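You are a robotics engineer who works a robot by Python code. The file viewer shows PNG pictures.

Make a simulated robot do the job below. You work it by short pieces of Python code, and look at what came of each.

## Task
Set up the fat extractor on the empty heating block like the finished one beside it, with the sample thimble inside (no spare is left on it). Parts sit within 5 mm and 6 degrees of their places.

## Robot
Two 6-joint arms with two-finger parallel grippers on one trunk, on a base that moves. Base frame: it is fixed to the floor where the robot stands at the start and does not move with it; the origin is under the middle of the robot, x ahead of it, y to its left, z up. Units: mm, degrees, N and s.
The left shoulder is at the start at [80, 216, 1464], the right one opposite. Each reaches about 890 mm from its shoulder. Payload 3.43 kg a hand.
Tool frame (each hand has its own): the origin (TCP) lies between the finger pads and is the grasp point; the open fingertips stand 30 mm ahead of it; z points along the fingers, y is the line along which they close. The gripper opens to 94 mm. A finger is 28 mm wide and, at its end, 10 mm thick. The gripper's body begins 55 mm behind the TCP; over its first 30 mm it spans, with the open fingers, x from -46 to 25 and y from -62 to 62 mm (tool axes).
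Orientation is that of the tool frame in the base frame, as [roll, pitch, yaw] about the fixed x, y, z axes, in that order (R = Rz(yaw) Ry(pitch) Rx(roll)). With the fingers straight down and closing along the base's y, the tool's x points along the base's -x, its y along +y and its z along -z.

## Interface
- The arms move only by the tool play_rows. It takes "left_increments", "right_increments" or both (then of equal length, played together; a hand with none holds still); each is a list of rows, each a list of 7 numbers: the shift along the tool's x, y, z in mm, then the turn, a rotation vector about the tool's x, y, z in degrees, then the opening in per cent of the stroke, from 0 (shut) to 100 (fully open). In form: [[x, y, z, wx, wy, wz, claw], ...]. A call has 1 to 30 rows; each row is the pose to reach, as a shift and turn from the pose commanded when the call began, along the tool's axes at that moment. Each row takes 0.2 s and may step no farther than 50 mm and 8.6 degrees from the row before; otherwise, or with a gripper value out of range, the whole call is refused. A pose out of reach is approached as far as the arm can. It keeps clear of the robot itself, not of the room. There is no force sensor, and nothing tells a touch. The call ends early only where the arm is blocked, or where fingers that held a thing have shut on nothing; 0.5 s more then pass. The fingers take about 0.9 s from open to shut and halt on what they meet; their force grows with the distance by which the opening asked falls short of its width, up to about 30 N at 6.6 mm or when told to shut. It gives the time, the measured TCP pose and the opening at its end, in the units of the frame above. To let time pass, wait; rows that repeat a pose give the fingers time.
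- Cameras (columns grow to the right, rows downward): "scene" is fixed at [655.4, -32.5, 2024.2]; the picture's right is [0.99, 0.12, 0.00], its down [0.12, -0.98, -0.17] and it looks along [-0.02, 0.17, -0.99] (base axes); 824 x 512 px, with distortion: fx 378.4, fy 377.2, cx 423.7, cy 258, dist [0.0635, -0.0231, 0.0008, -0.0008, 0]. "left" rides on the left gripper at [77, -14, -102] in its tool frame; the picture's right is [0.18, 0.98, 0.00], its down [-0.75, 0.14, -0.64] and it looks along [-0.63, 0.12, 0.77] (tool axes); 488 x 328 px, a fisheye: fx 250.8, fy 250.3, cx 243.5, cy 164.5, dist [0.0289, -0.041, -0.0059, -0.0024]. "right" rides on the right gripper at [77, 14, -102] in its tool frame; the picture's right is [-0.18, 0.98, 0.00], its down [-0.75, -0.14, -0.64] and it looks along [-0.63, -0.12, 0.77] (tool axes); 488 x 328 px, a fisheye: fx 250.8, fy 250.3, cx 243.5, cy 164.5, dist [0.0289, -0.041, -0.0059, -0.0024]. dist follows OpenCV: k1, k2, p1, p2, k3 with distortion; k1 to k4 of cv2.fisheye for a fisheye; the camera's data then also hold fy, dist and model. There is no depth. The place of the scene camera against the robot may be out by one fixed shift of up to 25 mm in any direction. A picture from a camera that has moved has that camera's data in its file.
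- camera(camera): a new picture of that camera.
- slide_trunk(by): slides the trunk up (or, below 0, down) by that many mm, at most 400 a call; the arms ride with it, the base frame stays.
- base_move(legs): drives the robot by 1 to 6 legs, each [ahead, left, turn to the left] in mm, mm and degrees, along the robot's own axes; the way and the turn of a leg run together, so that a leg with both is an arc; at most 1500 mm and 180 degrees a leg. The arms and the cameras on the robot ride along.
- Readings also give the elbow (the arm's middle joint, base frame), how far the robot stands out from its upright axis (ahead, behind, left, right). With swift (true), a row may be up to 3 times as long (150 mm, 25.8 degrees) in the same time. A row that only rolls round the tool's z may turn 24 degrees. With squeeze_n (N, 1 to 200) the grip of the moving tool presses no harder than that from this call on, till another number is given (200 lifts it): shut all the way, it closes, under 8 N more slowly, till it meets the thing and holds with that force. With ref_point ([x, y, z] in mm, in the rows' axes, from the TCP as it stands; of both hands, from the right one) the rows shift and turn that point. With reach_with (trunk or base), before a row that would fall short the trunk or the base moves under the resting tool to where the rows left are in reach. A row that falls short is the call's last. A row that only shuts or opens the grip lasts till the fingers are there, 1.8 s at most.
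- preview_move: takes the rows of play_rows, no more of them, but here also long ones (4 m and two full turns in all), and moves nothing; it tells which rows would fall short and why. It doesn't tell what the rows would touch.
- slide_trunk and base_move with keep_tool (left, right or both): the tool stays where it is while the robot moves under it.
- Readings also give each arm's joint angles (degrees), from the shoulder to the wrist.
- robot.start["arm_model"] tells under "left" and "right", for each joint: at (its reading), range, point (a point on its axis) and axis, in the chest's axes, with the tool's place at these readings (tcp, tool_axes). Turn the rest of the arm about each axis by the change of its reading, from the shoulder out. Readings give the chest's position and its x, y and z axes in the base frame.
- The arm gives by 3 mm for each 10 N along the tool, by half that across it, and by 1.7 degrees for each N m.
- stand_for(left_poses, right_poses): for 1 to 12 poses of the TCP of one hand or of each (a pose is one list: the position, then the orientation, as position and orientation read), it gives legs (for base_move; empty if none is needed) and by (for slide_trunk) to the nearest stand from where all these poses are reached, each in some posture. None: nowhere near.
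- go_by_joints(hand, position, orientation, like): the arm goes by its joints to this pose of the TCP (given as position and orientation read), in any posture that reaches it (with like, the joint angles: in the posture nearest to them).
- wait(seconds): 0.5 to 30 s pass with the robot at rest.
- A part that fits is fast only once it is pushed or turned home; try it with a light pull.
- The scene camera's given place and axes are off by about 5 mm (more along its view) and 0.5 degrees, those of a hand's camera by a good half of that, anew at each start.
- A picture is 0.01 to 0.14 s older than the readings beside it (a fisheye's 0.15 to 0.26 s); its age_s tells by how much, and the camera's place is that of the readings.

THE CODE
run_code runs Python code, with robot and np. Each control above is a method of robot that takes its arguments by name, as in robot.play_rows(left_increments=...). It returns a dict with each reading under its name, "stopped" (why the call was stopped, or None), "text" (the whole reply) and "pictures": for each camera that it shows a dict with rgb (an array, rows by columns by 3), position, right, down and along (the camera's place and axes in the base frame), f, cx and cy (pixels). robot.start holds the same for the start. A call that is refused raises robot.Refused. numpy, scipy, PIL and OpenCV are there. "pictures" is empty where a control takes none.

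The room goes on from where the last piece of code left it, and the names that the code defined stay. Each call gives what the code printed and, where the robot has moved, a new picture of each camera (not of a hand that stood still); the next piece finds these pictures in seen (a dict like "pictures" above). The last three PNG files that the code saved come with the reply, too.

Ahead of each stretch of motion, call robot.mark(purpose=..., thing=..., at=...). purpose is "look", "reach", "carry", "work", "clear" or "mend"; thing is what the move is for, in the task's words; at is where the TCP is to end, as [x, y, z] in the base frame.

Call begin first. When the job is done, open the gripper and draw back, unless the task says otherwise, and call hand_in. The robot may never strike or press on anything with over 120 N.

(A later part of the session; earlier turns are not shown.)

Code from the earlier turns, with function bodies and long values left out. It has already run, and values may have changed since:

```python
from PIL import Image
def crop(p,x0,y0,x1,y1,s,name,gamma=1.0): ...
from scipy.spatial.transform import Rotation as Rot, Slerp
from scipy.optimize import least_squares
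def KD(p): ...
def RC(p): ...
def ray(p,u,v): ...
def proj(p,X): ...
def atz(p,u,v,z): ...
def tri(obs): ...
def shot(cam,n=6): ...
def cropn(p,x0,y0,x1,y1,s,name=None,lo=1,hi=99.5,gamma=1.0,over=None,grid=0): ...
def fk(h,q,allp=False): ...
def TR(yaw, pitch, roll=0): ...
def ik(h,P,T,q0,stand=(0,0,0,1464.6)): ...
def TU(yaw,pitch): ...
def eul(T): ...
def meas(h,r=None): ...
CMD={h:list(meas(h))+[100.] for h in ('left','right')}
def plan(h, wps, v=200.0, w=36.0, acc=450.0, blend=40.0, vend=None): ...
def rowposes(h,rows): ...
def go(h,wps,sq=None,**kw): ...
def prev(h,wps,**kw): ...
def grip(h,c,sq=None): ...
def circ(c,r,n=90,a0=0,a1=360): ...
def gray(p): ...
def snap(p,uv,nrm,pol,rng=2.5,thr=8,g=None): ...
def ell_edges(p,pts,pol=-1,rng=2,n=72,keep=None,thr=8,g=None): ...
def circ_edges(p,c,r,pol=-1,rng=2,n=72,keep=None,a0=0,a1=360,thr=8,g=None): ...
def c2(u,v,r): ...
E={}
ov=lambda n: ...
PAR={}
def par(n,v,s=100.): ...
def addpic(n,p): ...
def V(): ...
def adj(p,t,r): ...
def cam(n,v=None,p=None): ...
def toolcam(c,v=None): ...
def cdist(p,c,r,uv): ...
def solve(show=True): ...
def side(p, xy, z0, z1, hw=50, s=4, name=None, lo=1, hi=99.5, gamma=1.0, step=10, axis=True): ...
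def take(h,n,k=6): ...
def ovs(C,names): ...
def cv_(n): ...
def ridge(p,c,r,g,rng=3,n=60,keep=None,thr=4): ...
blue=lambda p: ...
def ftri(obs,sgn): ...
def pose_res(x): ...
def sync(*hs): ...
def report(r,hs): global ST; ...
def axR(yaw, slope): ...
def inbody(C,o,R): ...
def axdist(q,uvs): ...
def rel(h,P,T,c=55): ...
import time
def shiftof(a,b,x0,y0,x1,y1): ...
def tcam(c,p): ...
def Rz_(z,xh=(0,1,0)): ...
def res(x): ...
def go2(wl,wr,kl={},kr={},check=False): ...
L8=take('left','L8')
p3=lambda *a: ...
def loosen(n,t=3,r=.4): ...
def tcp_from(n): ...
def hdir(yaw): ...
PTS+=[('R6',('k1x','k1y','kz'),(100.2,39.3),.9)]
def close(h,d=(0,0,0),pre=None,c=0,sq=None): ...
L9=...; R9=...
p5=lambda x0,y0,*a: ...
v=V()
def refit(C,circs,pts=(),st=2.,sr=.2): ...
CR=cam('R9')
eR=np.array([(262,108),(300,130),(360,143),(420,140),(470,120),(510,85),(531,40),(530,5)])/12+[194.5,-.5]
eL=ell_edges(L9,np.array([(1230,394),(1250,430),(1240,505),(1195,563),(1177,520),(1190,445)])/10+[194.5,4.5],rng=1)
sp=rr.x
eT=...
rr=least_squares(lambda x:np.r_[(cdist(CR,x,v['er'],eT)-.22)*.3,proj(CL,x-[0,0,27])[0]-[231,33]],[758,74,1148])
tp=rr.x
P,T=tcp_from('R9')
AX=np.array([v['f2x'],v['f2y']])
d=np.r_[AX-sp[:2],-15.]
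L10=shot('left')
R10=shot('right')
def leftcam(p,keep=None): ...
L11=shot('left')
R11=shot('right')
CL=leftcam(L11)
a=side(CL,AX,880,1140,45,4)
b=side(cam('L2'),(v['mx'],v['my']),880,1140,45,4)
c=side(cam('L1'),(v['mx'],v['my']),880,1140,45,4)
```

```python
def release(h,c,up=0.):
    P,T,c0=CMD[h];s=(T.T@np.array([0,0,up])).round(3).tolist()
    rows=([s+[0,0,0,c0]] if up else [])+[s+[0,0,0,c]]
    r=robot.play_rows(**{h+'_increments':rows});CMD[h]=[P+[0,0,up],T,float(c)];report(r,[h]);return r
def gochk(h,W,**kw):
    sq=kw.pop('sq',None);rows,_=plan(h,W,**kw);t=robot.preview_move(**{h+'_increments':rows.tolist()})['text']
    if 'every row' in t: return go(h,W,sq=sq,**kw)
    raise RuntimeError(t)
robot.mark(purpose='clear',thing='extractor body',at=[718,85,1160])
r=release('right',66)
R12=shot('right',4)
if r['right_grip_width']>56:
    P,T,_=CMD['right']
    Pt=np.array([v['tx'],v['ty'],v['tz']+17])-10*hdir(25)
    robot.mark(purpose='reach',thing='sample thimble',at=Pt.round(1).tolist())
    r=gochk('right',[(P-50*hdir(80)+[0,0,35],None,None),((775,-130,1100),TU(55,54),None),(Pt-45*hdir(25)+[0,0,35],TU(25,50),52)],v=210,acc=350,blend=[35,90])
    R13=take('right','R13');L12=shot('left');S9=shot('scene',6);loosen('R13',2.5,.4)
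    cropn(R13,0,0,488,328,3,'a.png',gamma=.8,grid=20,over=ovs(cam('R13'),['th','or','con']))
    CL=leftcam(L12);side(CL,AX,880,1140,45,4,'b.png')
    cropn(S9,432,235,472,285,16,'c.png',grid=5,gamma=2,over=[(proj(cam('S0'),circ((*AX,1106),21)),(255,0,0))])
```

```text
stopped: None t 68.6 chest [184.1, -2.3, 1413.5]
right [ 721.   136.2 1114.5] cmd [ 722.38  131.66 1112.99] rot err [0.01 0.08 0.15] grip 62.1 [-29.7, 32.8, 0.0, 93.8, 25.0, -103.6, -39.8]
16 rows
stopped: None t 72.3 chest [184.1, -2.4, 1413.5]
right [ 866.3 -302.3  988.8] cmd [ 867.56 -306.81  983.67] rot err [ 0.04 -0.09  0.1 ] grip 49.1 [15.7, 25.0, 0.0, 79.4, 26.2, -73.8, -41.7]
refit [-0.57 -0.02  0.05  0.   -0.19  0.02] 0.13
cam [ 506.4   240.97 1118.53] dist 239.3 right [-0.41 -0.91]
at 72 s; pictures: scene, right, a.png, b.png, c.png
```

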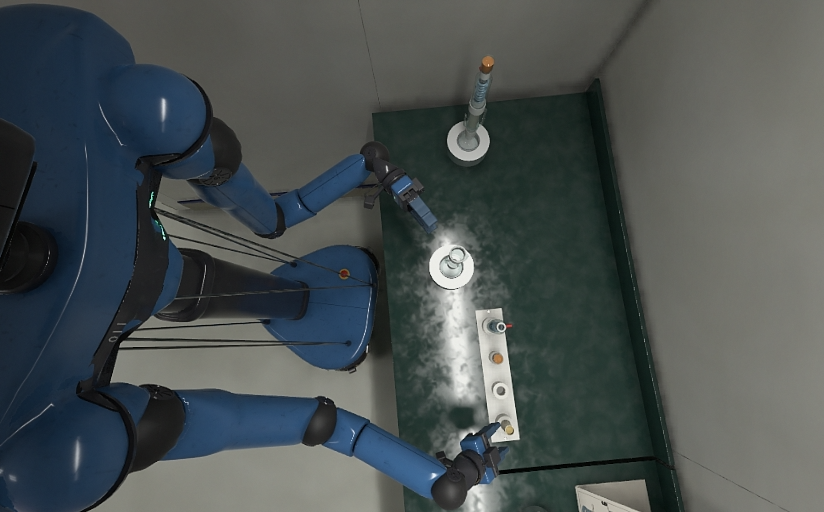

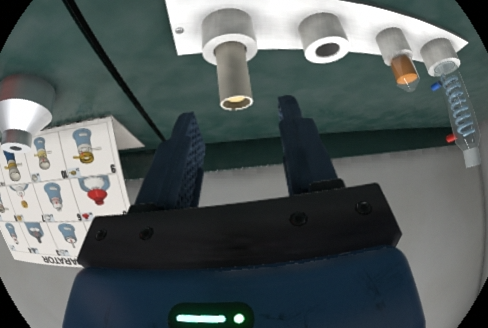

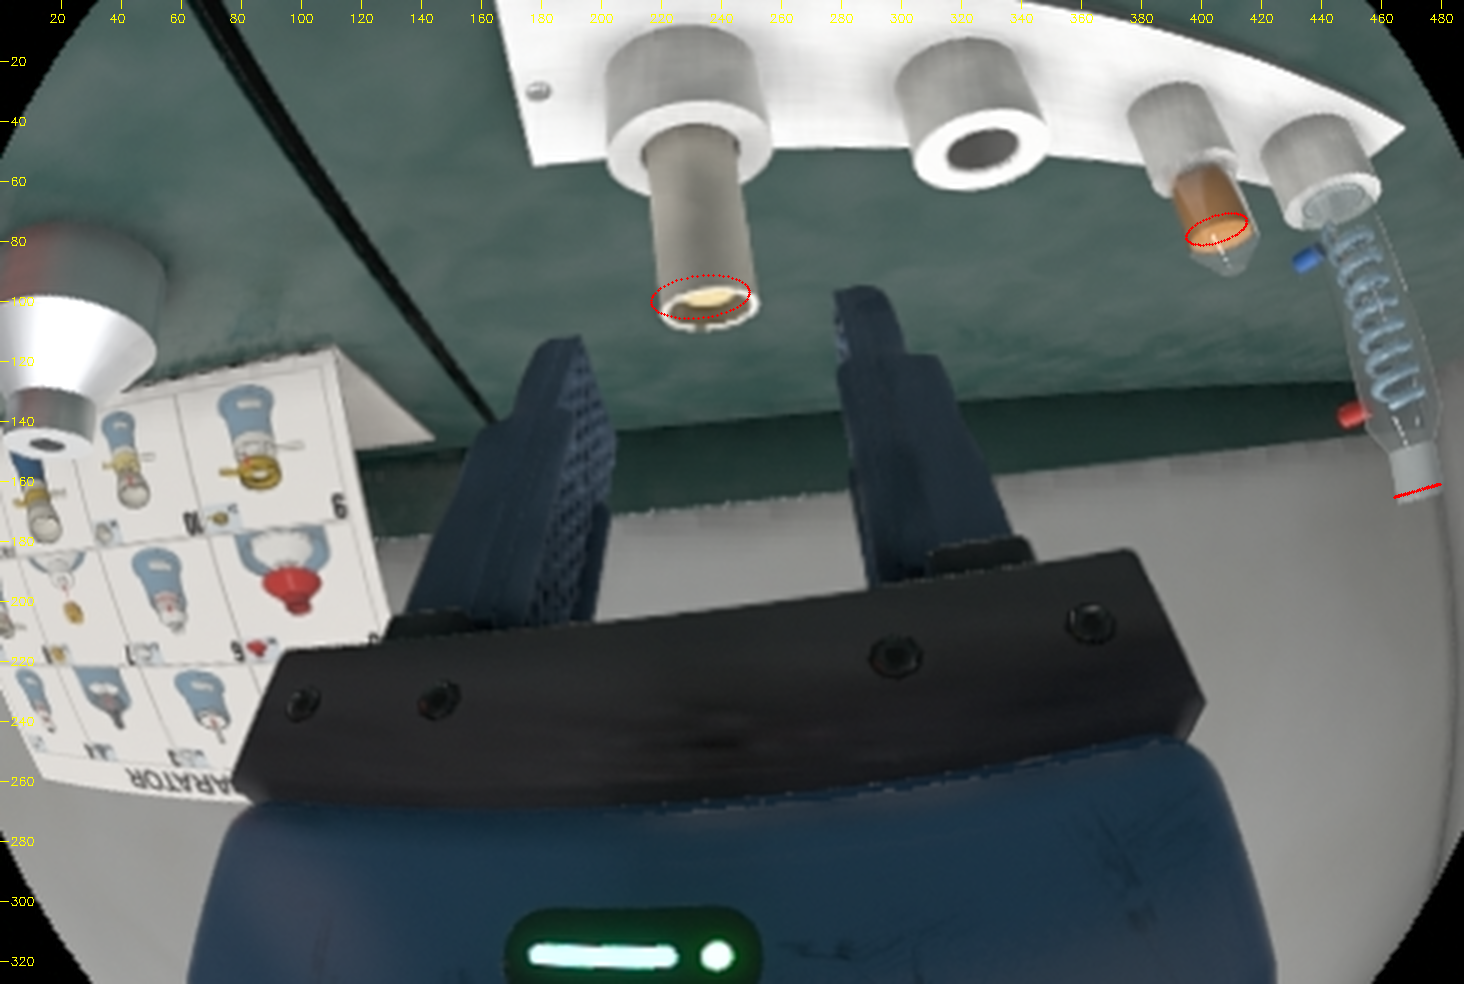

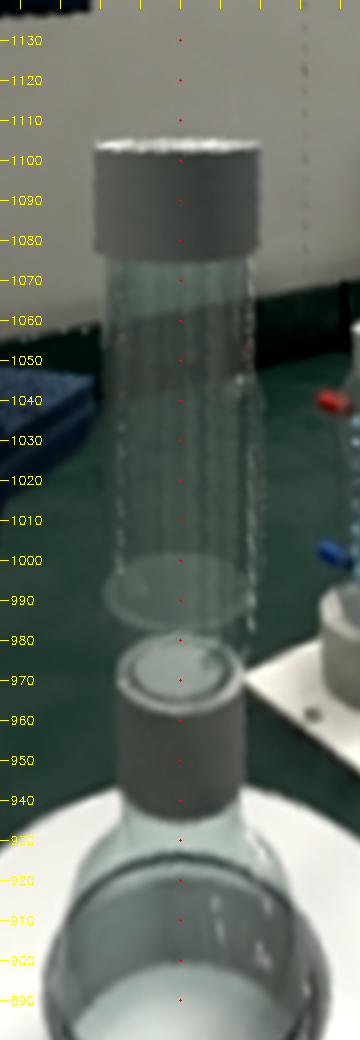

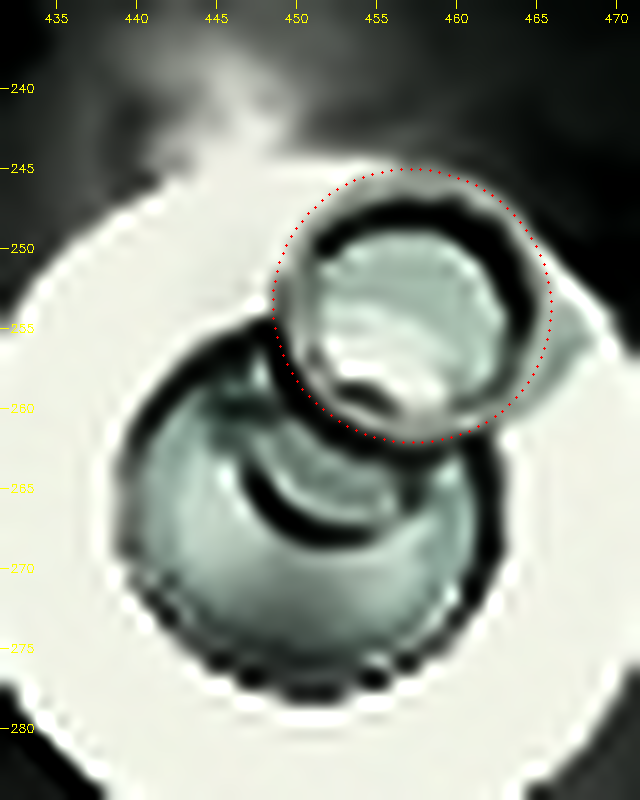

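```python
E['R13','th']=ell_edges(R13,p3((660,313),(675,294),(715,285),(760,303),(742,324),(695,332)),rng=1.2,keep=lambda u,v:not(231<u<238 and v>105))
E['R13','or']=ell_edges(R13,p3((1190,241),(1203,224),(1235,217),(1252,228),(1238,244),(1206,252)),rng=1.2,g=R13['rgb'][...,0]*2-R13['rgb'][...,2])
PTS+=[('R13',('k2x','k2y','kz'),(468.6,42.3),.6),('R13',('cx','cy','cz'),(472.7,165.2),.6)]
solve();v=V();print(np.array([PAR[f'R13{k}{i}'][0] for k in 'tr' for i in range(3)]))
P,T=tcp_from('R13');print(P,np.degrees(Rot.from_matrix(T@CMD['right'][1].T).as_rotvec()))
C=cam('R13');Image.fromarray(np.hstack([side(C,(v['tx'],v['ty']),830,1030,30,5),side(C,(v['ox'],v['oy']),830,1030,30,5),side(C,(v['cx'],v['cy']),830,1030,40,5)])).save('b.png')
CMD['right'][0]=P
Pt=np.array([v['tx'],v['ty'],v['tz']+17])-10*hdir(25)
if np.linalg.norm(P-meas('right')[0])<8:
    r=gochk('right',[(Pt,None,46)],v=100,acc=250)
    R14=take('right','R14');loosen('R14',2.5,.4)
    cropn(R14,140,0,340,200,5,'a.png',gamma=.8,grid=20)
```

```text
S0 blk 53 0.06 0.15 | S0 hole 39 0.0 0.21 | S0 blk2 56 -0.01 0.11 | S0 fl 72 0.06 0.1 | S0 ext 67 -0.06 0.11 | S0 con 72 -0.04 0.07 | R0 blk 72 0.04 0.14 | L1 blk 48 -0.02 0.12 | L1 blk2 58 0.02 0.11 | L1 fl 72 0.11 0.15 | L2 fl 70 -0.03 0.34 | L2 blk 26 -0.03 0.12 | L2 blk2 56 -0.03 0.1 | L1 ring 24 -0.06 0.05 | L2 ring 26 0.03 0.07 | L3 blk 62 -0.0 0.1 | L3 blk2 57 -0.02 0.09 | R2 blk 26 -0.04 0.08 | L8 blk 65 -0.0 0.09 | L8 fl2 72 0.04 0.19 | R5 ext 72 0.05 0.14 | R5 con 72 0.02 0.09 | R5 th 72 0.09 0.18 | R5 or 67 0.05 0.15 | R6 ext 72 0.01 0.24 | R6 th 72 -0.02 0.15 | R9 fl2 55 -0.07 0.12 | R9 blk2 35 -0.05 0.15 | R9 blk 8 0.01 0.09 | R13 th 65 0.02 0.17 | R13 or 53 -0.06 0.17 | S0 k1x [-0.04  0.01] | L0 k1x [0.37 0.35] | L1 k1x [-0.05  0.24] | L0 ex [-0.13 -0.37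] | S0 tx [-0.19  0.09] | L0 tx [-0.45  0.9 ] | L2 k1x [-0.27 -0.21] | L2 cx [0.04 0.21] | R5 k1x [0.09 0.09] | L8 cx [0.15 0.02] | S0 ox [0.18 0.27] | S0 k2x [-0.57 -0.44] | L8 k2x [-0.56  0.11] | L3 k2x [-0.06  0.23] | L5 cx [-0.02 -0.01] | L6 cx [ 0.01 -0.09] | R6 k1x [-0.38 -0.13] | S0 f2x [0.14 0.03] | R13 k2x [-0.31 -0.56] | R13 cx [0.3  0.14] | L tips [ 0.52 -0.27 -0.61 -0.2  -0.46  0.13] | R tips [-0.17  0.78  0.06 -0.23  0.43 -0.16] | 
St0=6.29, Sr0=-0.49, St1=-7.97, Sr1=0.12, St2=18.21, Sr2=0.62, Sb=0.17, Lt0=-2.09, Lr0=-0.10, Lt1=0.14, Lr1=0.28, Lt2=-2.11, Lr2=0.01, Lb=0.26, Rt0=3.04, Rr0=-0.15, Rt1=0.06, Rr1=0.03, Rt2=1.68, Rr2=0.04, Rb=0.27, bx=723.9±0.8, by=140.8±0.5, bz=896.8±0.8, br=65.7±0.2, hr=36.3±0.4, mx=736.2±1.3, my=541.0±1.1, fx=580.7±0.9, fy=251.6±0.5, fz=950.8±0.8, fr=15.9±0.1, fri=12.0±100.0, ex=899.0±1.2, ey=-195.6±1.0, ez=1013.8±0.9, er=21.0±0.2, cx=861.2±1.0, cy=-19.1±0.8, cz=1010.0±0.8, cr=11.9±0.1, k1x=889.0±1.5, k1y=-341.3±1.6, kz=851.3±1.1, tx=916.7±1.4, ty=-283.0±1.2, tz=932.5±1.2, fw=13.0±0.3, ft=29.3±0.7, gz=878.3±0.9, gr=31.9±0.2, f2z=972.7±0.8, tr=12.6±0.1, f2x=724.0±0.9, f2y=142.3±0.6, ox=879.4±1.2, oy=-107.6±0.9, oz=908.3±1.1, orr=12.0±0.1, k2x=811.0±1.4, k2y=22.0±1.0
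[-0.76 -2.58 -0.71  0.01 -0.24 -0.04]
[ 865.86 -301.81  984.55] [-0.02  0.01 -0.08]
cam [ 747.72 -338.19 1013.34] dist 177.8 right [ 0.31 -0.95]
cam [ 747.72 -338.19 1013.34] dist 265.6 right [ 0.87 -0.5 ]
cam [ 747.72 -338.19 1013.34] dist 338.6 right [ 0.94 -0.34]
5 rows
stopped: None t 73.8 chest [184.1, -2.4, 1413.5]
right [ 908.3 -288.5  950.8] cmd [ 907.64 -287.26  949.48] rot err [0.07 0.03 0.16] grip 43.0 [13.1, 31.6, 0.0, 62.1, 26.8, -63.2, -44.4]
at 74 s; pictures: scene, right, b.png, a.png
```

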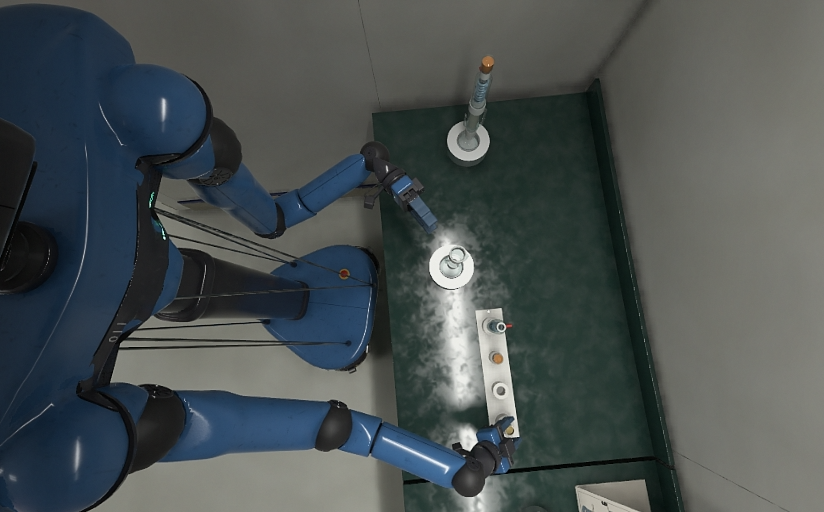

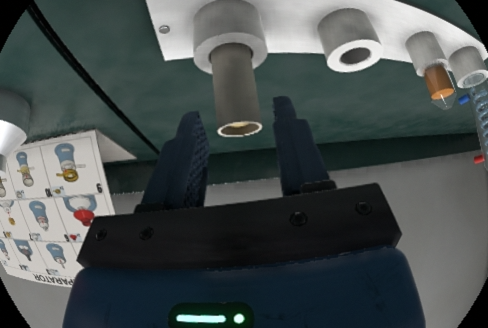

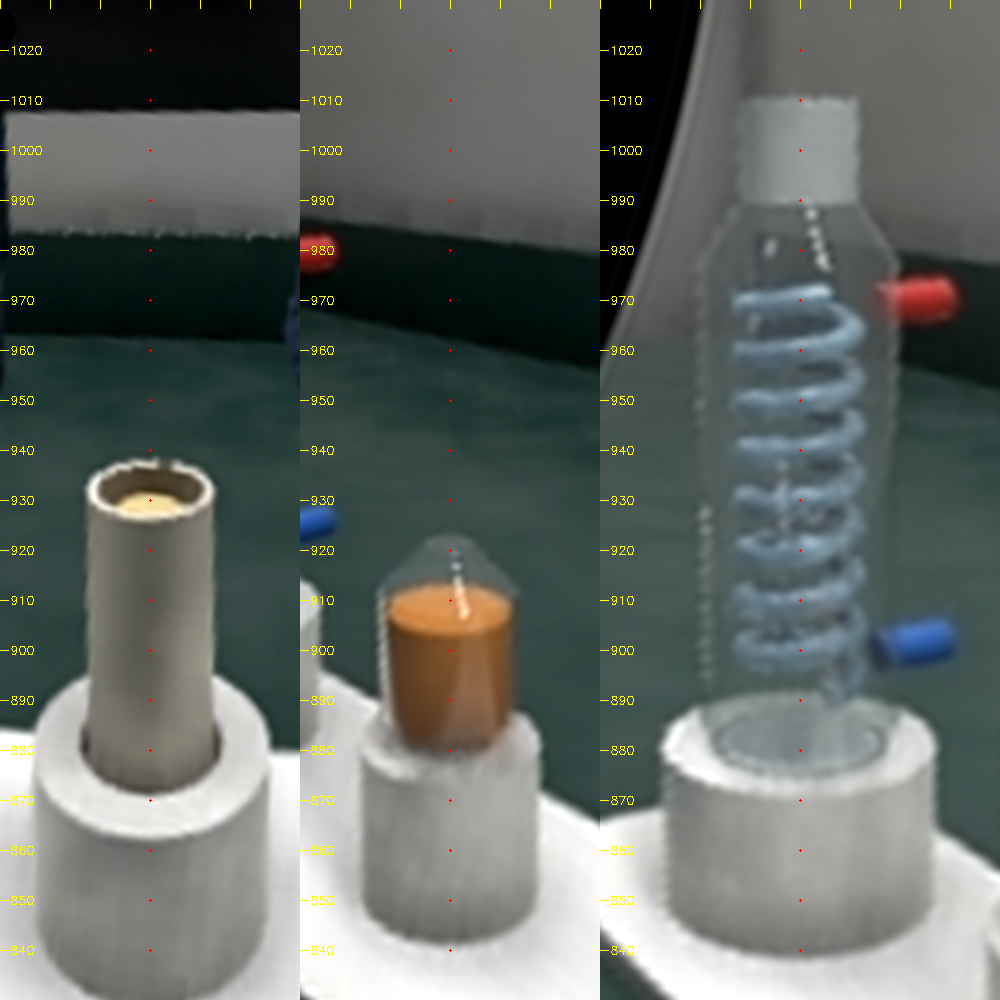

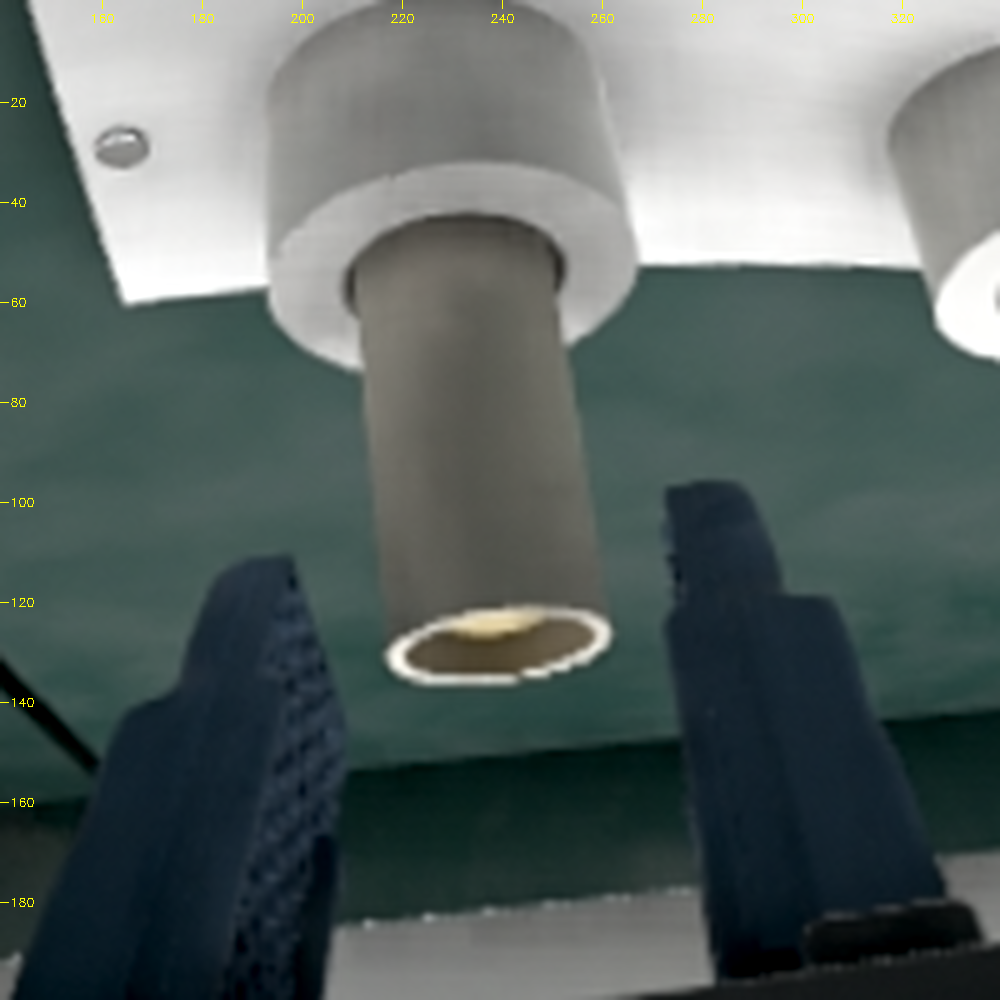

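```python
def inhand(p,uv,rad,yaw,x0):
    # level circle of known radius, relative to the TCP (world axes)
    T=CMD['right'][1];tc=toolcam('R');q={**tc,'rgb':p['rgb'],'position':T@tc['position'],'right':T@tc['right'],'down':T@tc['down'],'along':T@tc['along']}
    rr=least_squares(lambda x:cdist(q,x,rad,uv)-.27,x0,loss='soft_l1',f_scale=.3);d=rr.x
    print('h,lat,v',np.array([d@hdir(yaw),d@hdir(yaw+90),d[2]]),rr.fun.std().round(2));return d
e=ell_edges(R14,p5(140,0,(386,660),(420,627),(520,605),(590,612),(613,635),(570,668),(480,685),(410,679)),rng=1.2)
dth=inhand(R14,e,v['tr'],25,10*hdir(25)-[0,0,17])
if abs(dth@hdir(25)-10)<4 and abs(dth[2]+17)<2.5:
    r=close('right',(dth@hdir(115))*hdir(115),pre=38,c=23)
    time.sleep(.4);R15=shot('right',3)
    if 23<r['right_grip_width']<26:
        robot.mark(purpose='carry',thing='sample thimble',at=[720,133,1139])
        P0=CMD['right'][0].copy();r=go('right',[(P0+[0,0,16],None,None)],v=60,acc=150)
        R16=shot('right',3);print(shiftof(R15,R16,220,116,258,140))
        Image.fromarray(np.hstack([cropn(p,180,0,300,180,4,grid=20,gamma=.8) for p in (R14,R15,R16)])).save('a.png')
```

```text
h,lat,v [ 11.25   0.78 -15.95] 0.21
stopped: None t 75.0 chest [184.2, -2.5, 1413.5]
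right [ 908.7 -288.5  950.7] cmd [ 907.31 -286.56  949.48] rot err [0.14 0.06 0.23] grip 24.0 [13.1, 31.7, 0.0, 62.0, 26.8, -63.2, -44.4]
4 rows
stopped: None t 76.2 chest [184.2, -2.5, 1413.5]
right [ 907.7 -287.6  968. ] cmd [ 907.31 -286.56  965.48] rot err [0.14 0.06 0.23] grip 24.0 [13.1, 31.5, 0.0, 65.0, 26.2, -65.8, -42.9]
(0.993, array([-0.08, -0.05], dtype=float32))
at 76 s; pictures: scene, right, a.png
```

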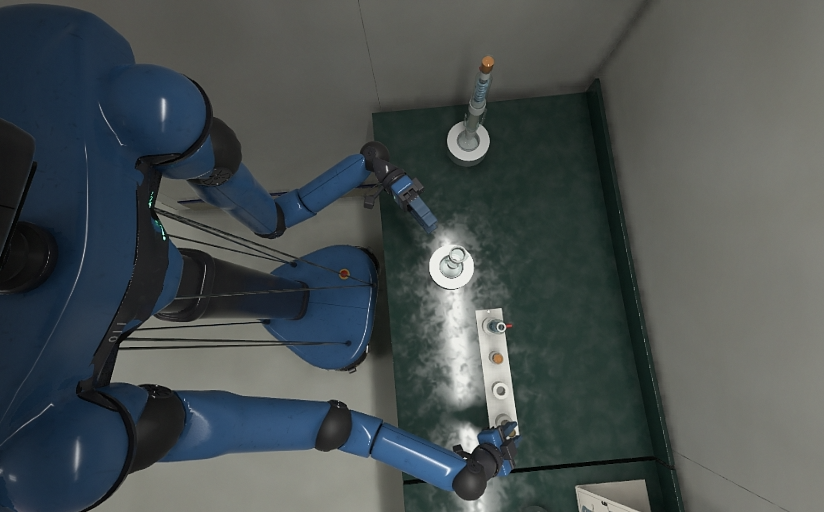

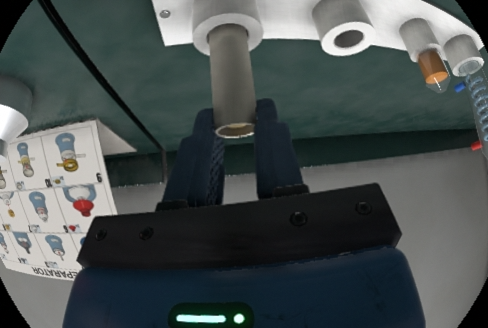

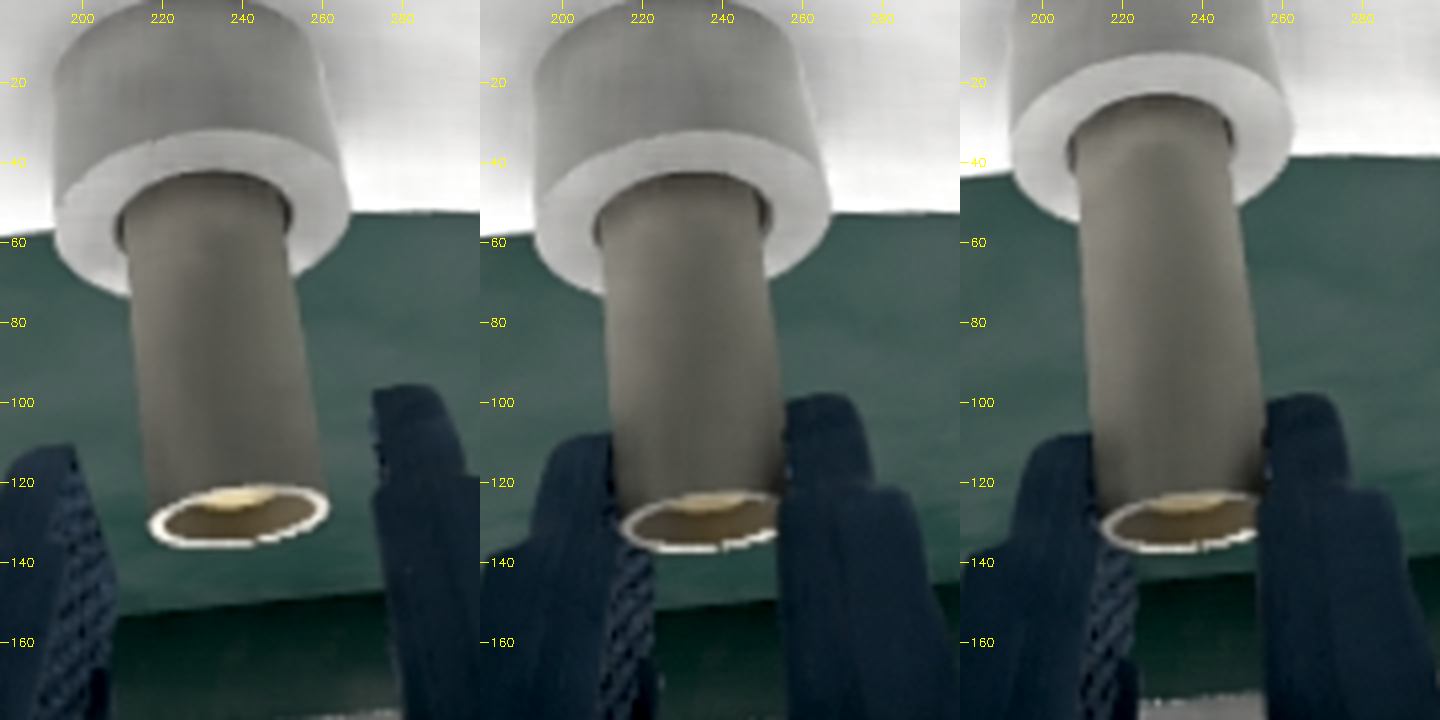

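```python
AX=np.array([v['f2x'],v['f2y']])
Ph=np.r_[AX,1214]-11*hdir(62)+[-1.2,4,0]
r=gochk('right',[(P0+[0,0,85],None,None),((790,-40,1205),TU(48,50),None),(Ph+[0,0,14],TU(62,50),None),(Ph,None,None)],v=180,acc=280,blend=[45,100,25])
R17=take('right','R17');loosen('R17',2.5,.4);L13=shot('left');CL=leftcam(L13)
print(shiftof(R16,R17,220,116,258,140))
side(CL,AX,1060,1230,45,6,'a.png');cropn(R17,160,0,320,160,6,'b.png',grid=10,gamma=.8)
```

```text
20 rows
stopped: None t 80.7 chest [184.2, -2.6, 1413.5]
right [ 718.4  134.8 1215.3] cmd [ 717.65  136.59 1214.  ] rot err [-0.05  0.11 -0.04] grip 23.7 [-31.4, 35.3, 0.0, 108.2, 20.3, -106.7, -18.6]
refit [-0.61  0.22 -0.11 -0.03 -0.19  0.02] 0.14
(0.901, array([0.06, 0.33], dtype=float32))
cam [ 506.15  241.15 1118.67] dist 239.2 right [-0.41 -0.91]
at 81 s; pictures: scene, right, a.png, b.png
```

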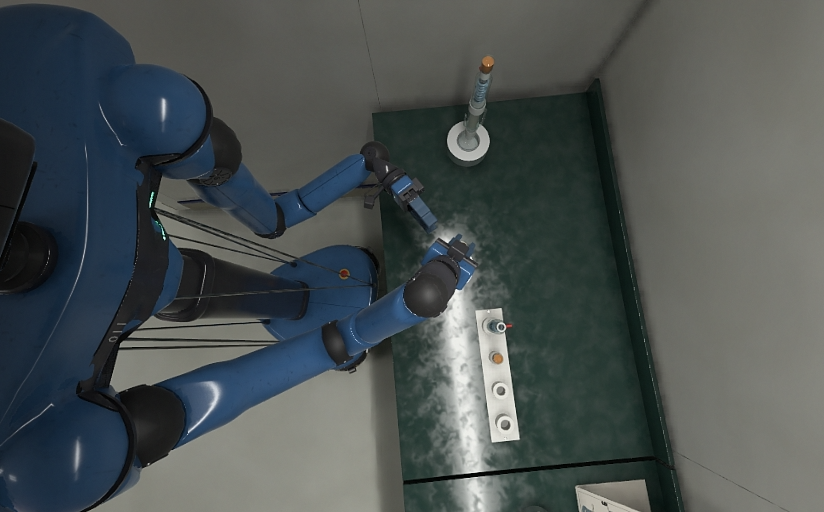

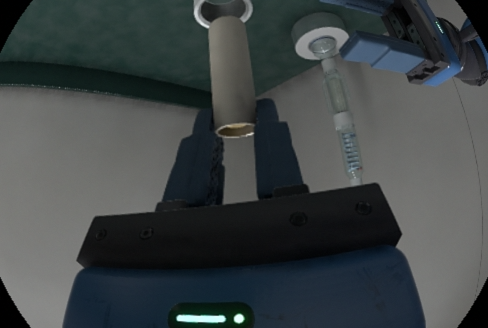

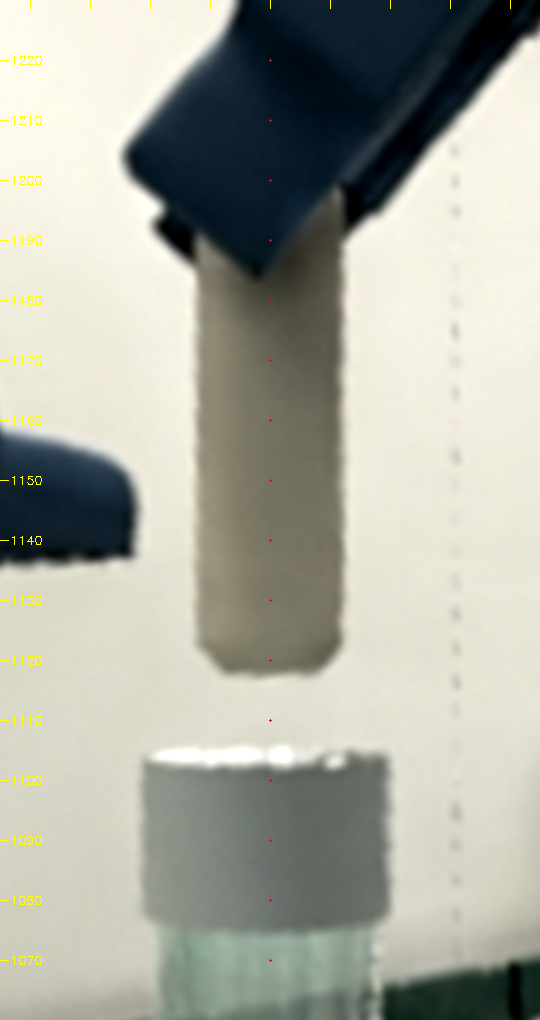

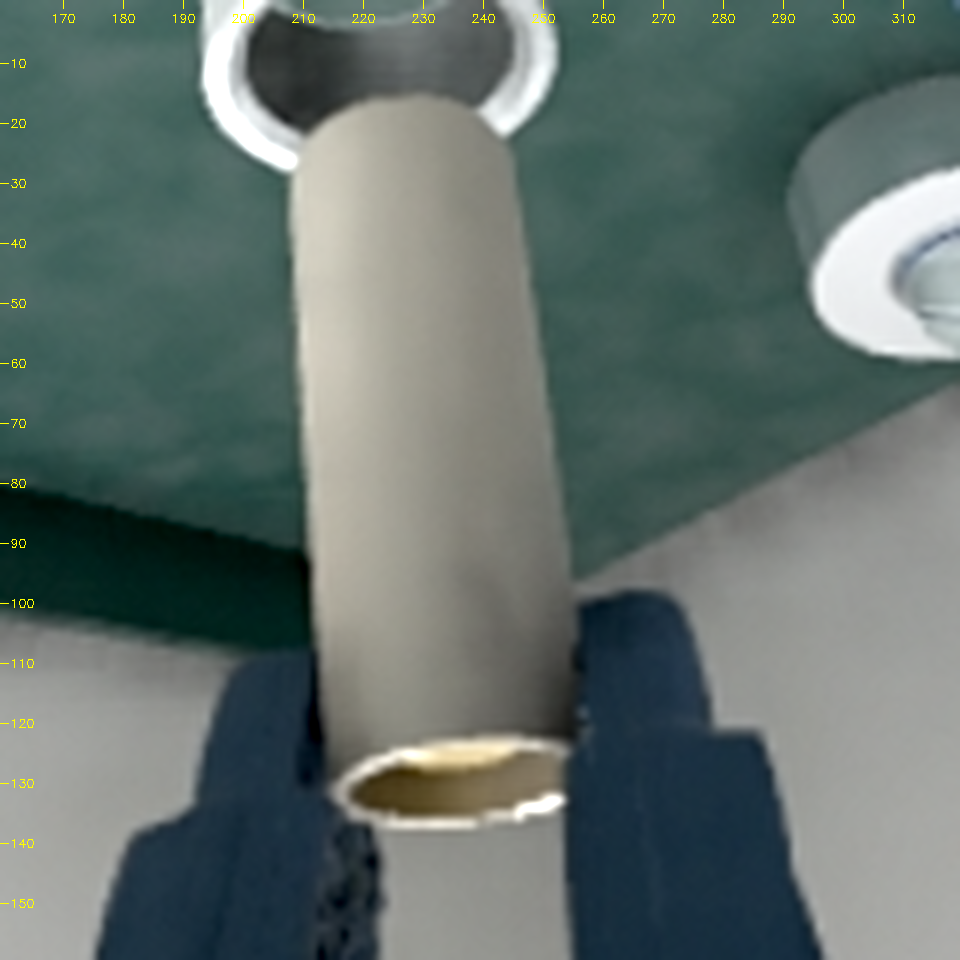

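```python
P,T,_=CMD['right'];d=-1.3*T[:,1]+0.7*np.array([.41,.91,0])
r=gochk('right',[(P+d+[0,0,-9],None,None),(P+d+[0,0,-73.5],None,None)],v=60,acc=120,blend=4)
L14=shot('left');CL=leftcam(L14);R18=shot('right',3)
side(CL,AX,980,1170,45,5,'a.png');cropn(R18,160,0,320,160,5,'b.png',grid=10,gamma=.8)
C=cam('R17');E['R17','blk2']=circ_edges(C,*cv_('blk2'),rng=4,keep=lambda u,v:(u<316) or (v<36 and u<343))
C=refit(C,[(*cv_('blk2'),E['R17','blk2'])],st=2,sr=.5);CM17=C
side(C,(v['mx'],v['my']),880,1240,55,3,'c.png')
```

```text
9 rows
stopped: None t 82.7 chest [184.1, -2.3, 1413.5]
right [ 717.3  134.5 1140.5] cmd [ 719.08  136.62 1140.5 ] rot err [ 0.21 -0.03 -0.14] grip 23.7 [-31.3, 27.4, 0.0, 105.3, 19.6, -96.5, -22.4]
refit [-0.55  0.13 -0.09 -0.01 -0.2   0.01] 0.12
cam [ 506.16  241.05 1118.62] dist 239.2 right [-0.41 -0.91]
refit [-0.3  -0.19 -0.58 -0.08 -0.02 -0.15] 0.18
cam [ 645.39   33.68 1242.9 ] dist 515.4 right [ 0.98 -0.18]
at 83 s; pictures: scene, right, a.png, b.png, c.png
```

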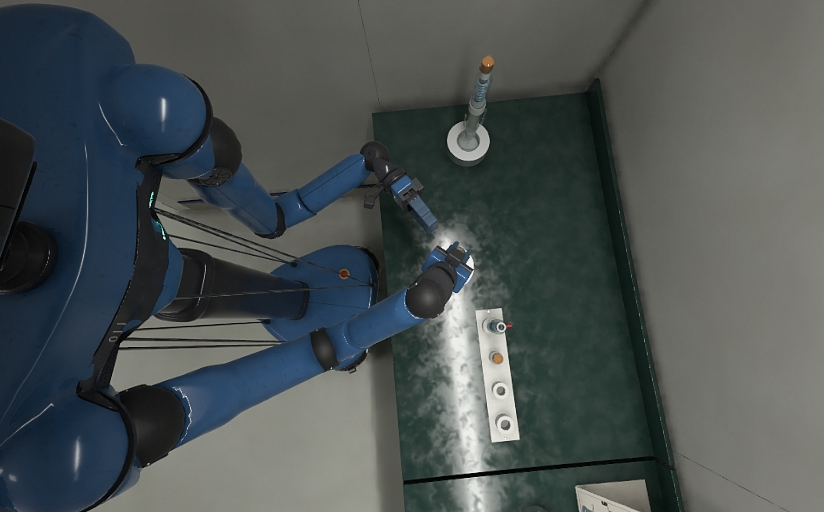

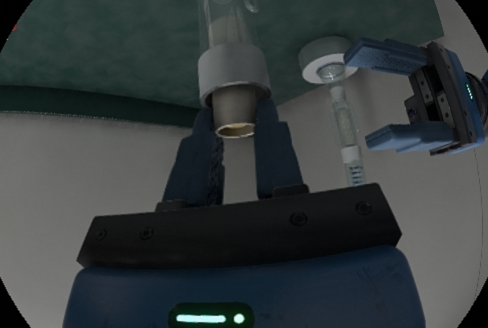

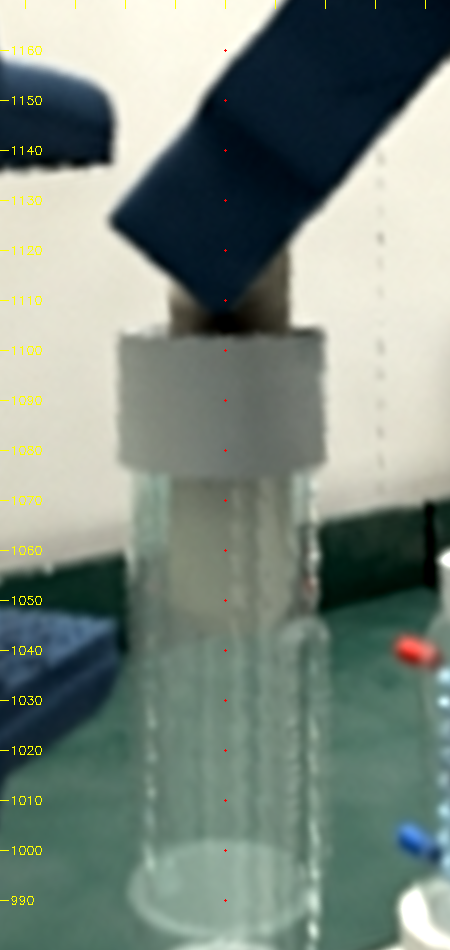

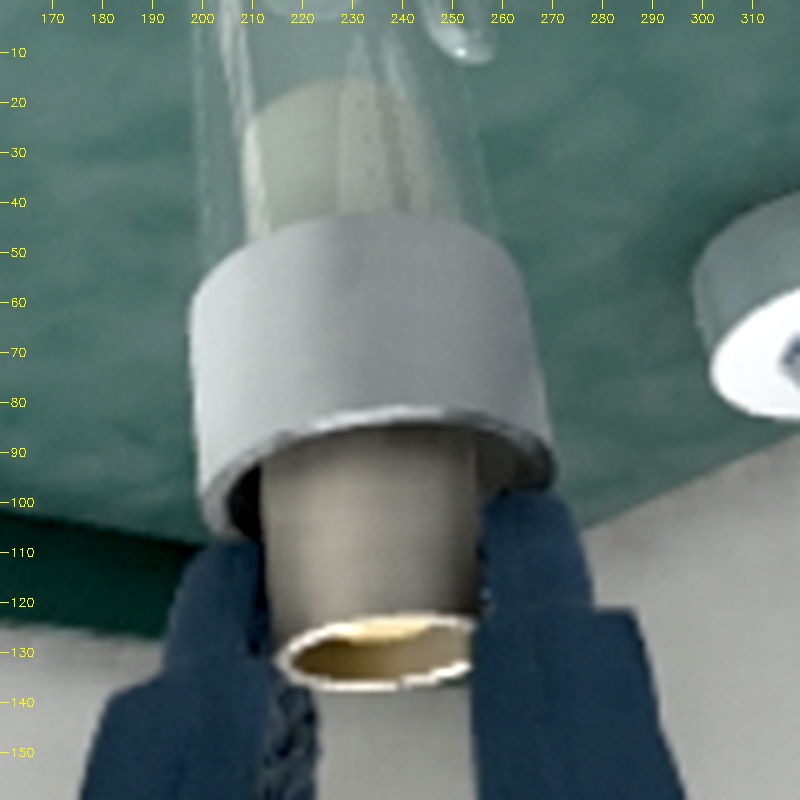

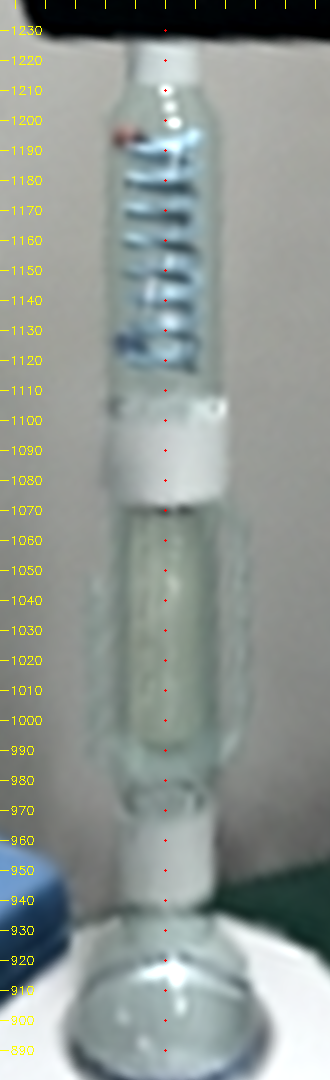

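```python
robot.mark(purpose='clear',thing='sample thimble',at=[697,95,1170])
r=release('right',46)
L15=shot('left',3)
if r['right_grip_width']>38:
    P,T,_=CMD['right']
    Pc=np.array([v['cx'],v['cy'],v['cz']+13])-12*hdir(-8)
    robot.mark(purpose='reach',thing='condenser',at=Pc.round(1).tolist())
    r=gochk('right',[(P+[0,-60,28],TU(52,49),None),(Pc-45*hdir(-8)+[0,0,35],TU(-8,45),50)],v=170,acc=300,blend=50)
    R19=take('right','R19');loosen('R19',2.5,.4);L16=shot('left');S10=shot('scene',4);CL=leftcam(L16)
    cropn(R19,0,0,488,328,3,'a.png',gamma=.8,grid=20,over=ovs(cam('R19'),['or','con']))
    Image.fromarray(np.hstack([side(CL,AX,880,1140,45,4),side(cam('L1'),(v['mx'],v['my']),880,1140,45,4)])).save('b.png')
```

```text
stopped: None t 83.5 chest [184.1, -2.3, 1413.5]
right [ 718.6  133.3 1141.2] cmd [ 719.08  136.62 1140.5 ] rot err [ 0.21 -0.03 -0.14] grip 43.6 [-31.3, 27.5, 0.0, 105.3, 19.6, -96.6, -22.4]
13 rows
stopped: None t 86.6 chest [184.1, -2.3, 1413.5]
right [ 806.6  -11.4 1060.9] cmd [ 804.76  -11.21 1058.05] rot err [-0.21  0.03  0.09] grip 46.5 [-29.9, 20.6, 0.0, 97.5, -25.9, -80.7, 32.8]
refit [-0.51  0.13 -0.06 -0.01 -0.2   0.01] 0.13
cam [ 506.19  241.04 1118.57] dist 239.2 right [-0.41 -0.91]
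cam [ 393.21  243.21 1077.95] dist 454.2 right [ 0.66 -0.76]
at 87 s; pictures: scene, right, a.png, b.png
```

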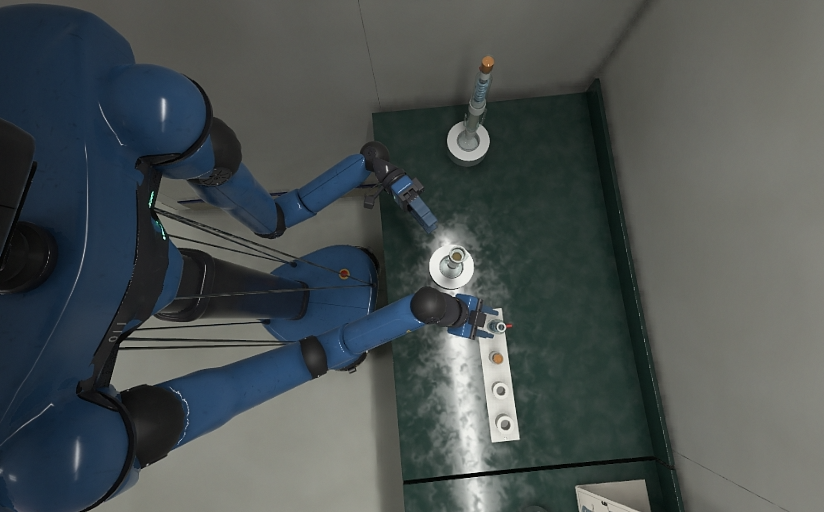

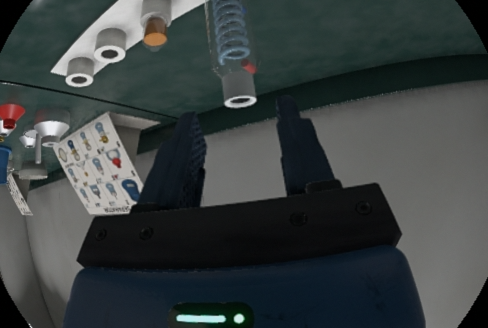

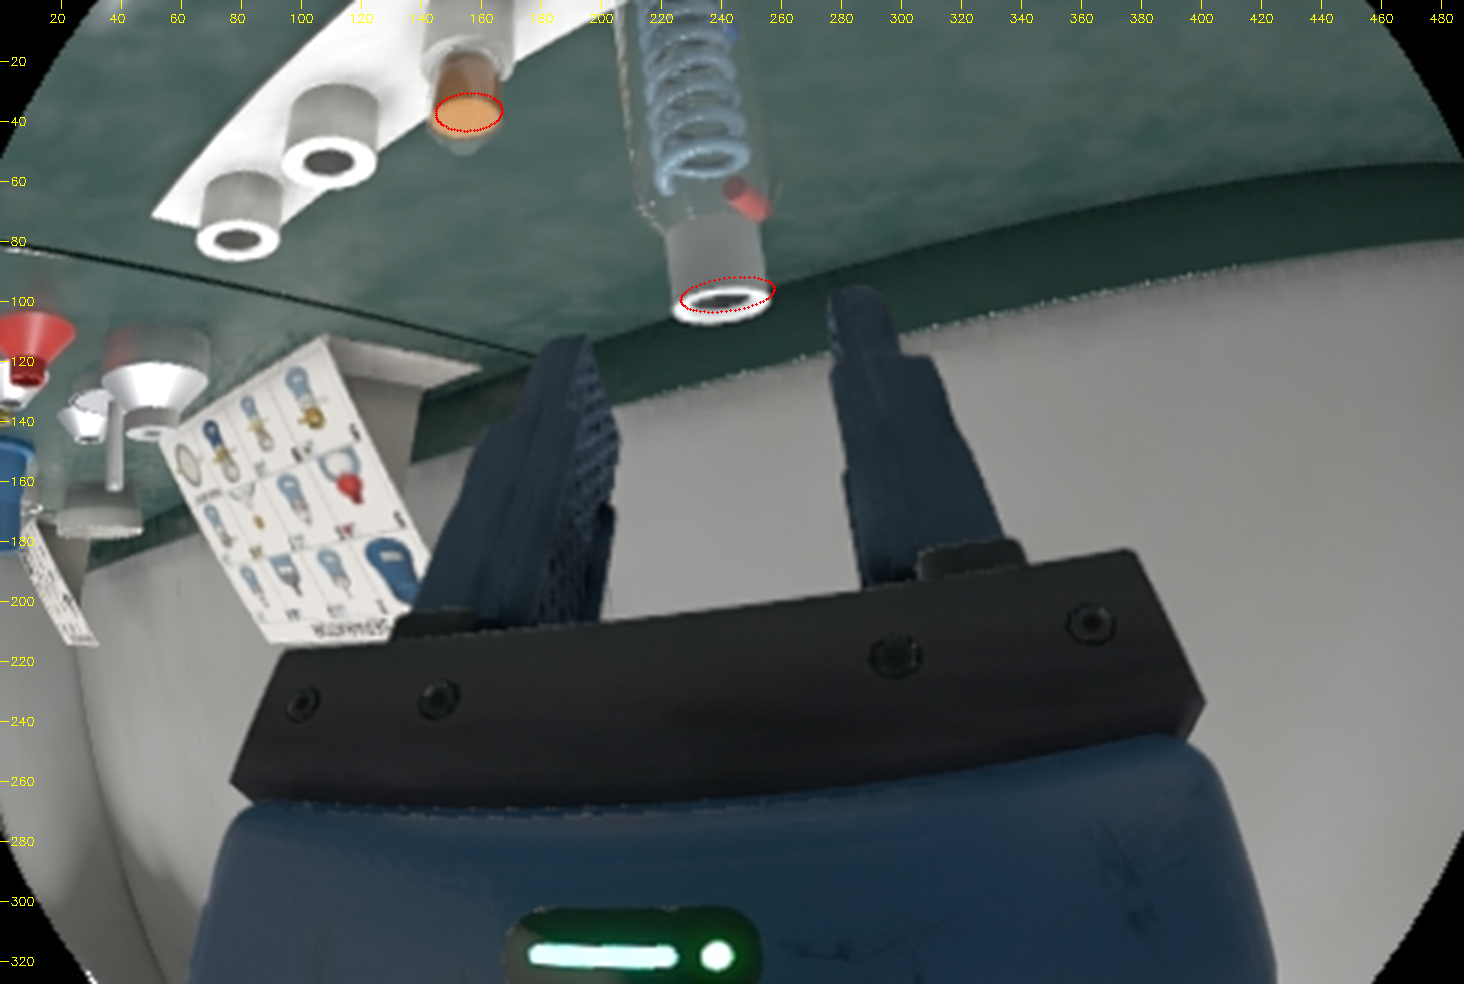

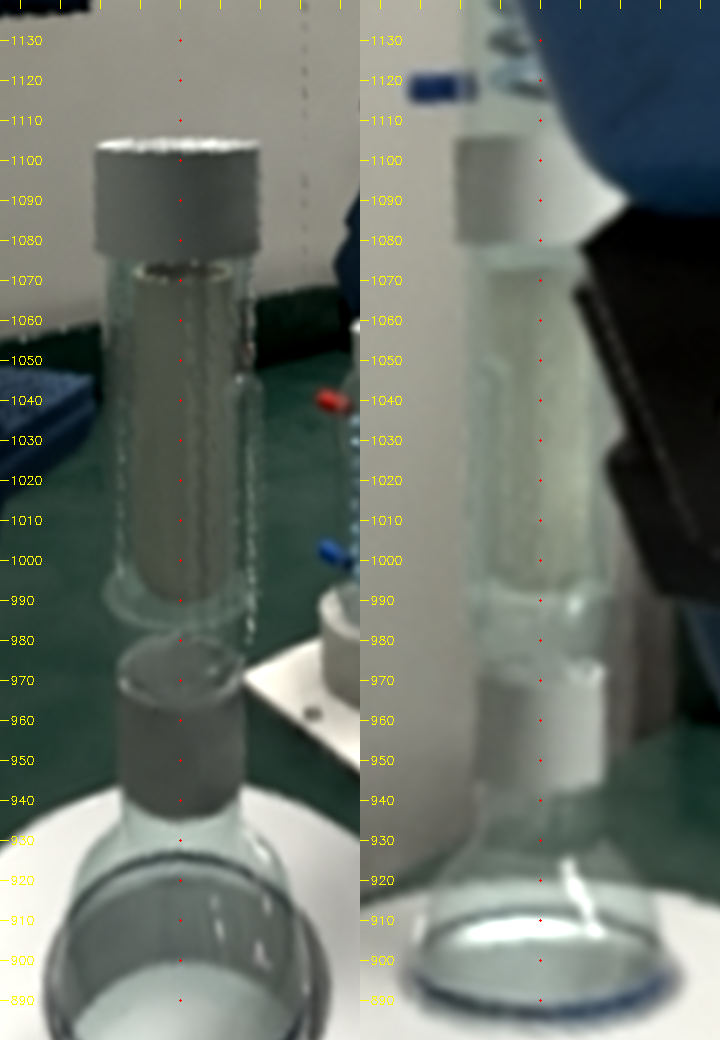

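```python
E['R19','con']=ell_edges(R19,p3((672,313),(690,294),(730,285),(772,298),(750,316),(705,324)),rng=1.2)
E['R19','or']=ell_edges(R19,p3((433,120),(447,102),(472,98),(500,117),(487,134),(460,139)),rng=1.2,g=R19['rgb'][...,0]*2-R19['rgb'][...,2])
solve(False);v=V();print(np.array([PAR[f'R19{k}{i}'][0] for k in 'tr' for i in range(3)]),[round(v[k],1) for k in ('cx','cy','cz','cr','ox','oy','oz','f2x','f2y')])
P,T=tcp_from('R19');print(P,np.degrees(Rot.from_matrix(T@CMD['right'][1].T).as_rotvec()))
if np.linalg.norm(P-meas('right')[0])<7:
    CMD['right'][0]=P
    Pc=np.array([v['cx'],v['cy'],v['cz']+13.5])-12*hdir(-8)
    r=gochk('right',[(Pc,None,45)],v=100,acc=250)
    R20=take('right','R20');loosen('R20',2.5,.4)
    cropn(R20,140,0,340,200,5,'a.png',gamma=.8,grid=20)
```

```text
[ 1.43 -2.1   0.05  0.13  0.06 -0.17] [861.1, -19.2, 1010.3, 11.9, 879.6, -107.4, 908.2, 723.9, 142.3]
[ 807.28  -10.61 1056.88] [-0.27  0.28  0.14]
5 rows
stopped: None t 87.9 chest [184.0, -2.4, 1413.5]
right [ 848.5  -19.8 1025.7] cmd [ 849.17  -17.51 1023.8 ] rot err [-0.21  0.03  0.09] grip 43.7 [-26.8, 23.9, 0.0, 85.7, -24.9, -71.9, 33.8]
at 88 s; pictures: scene, right, a.png
```

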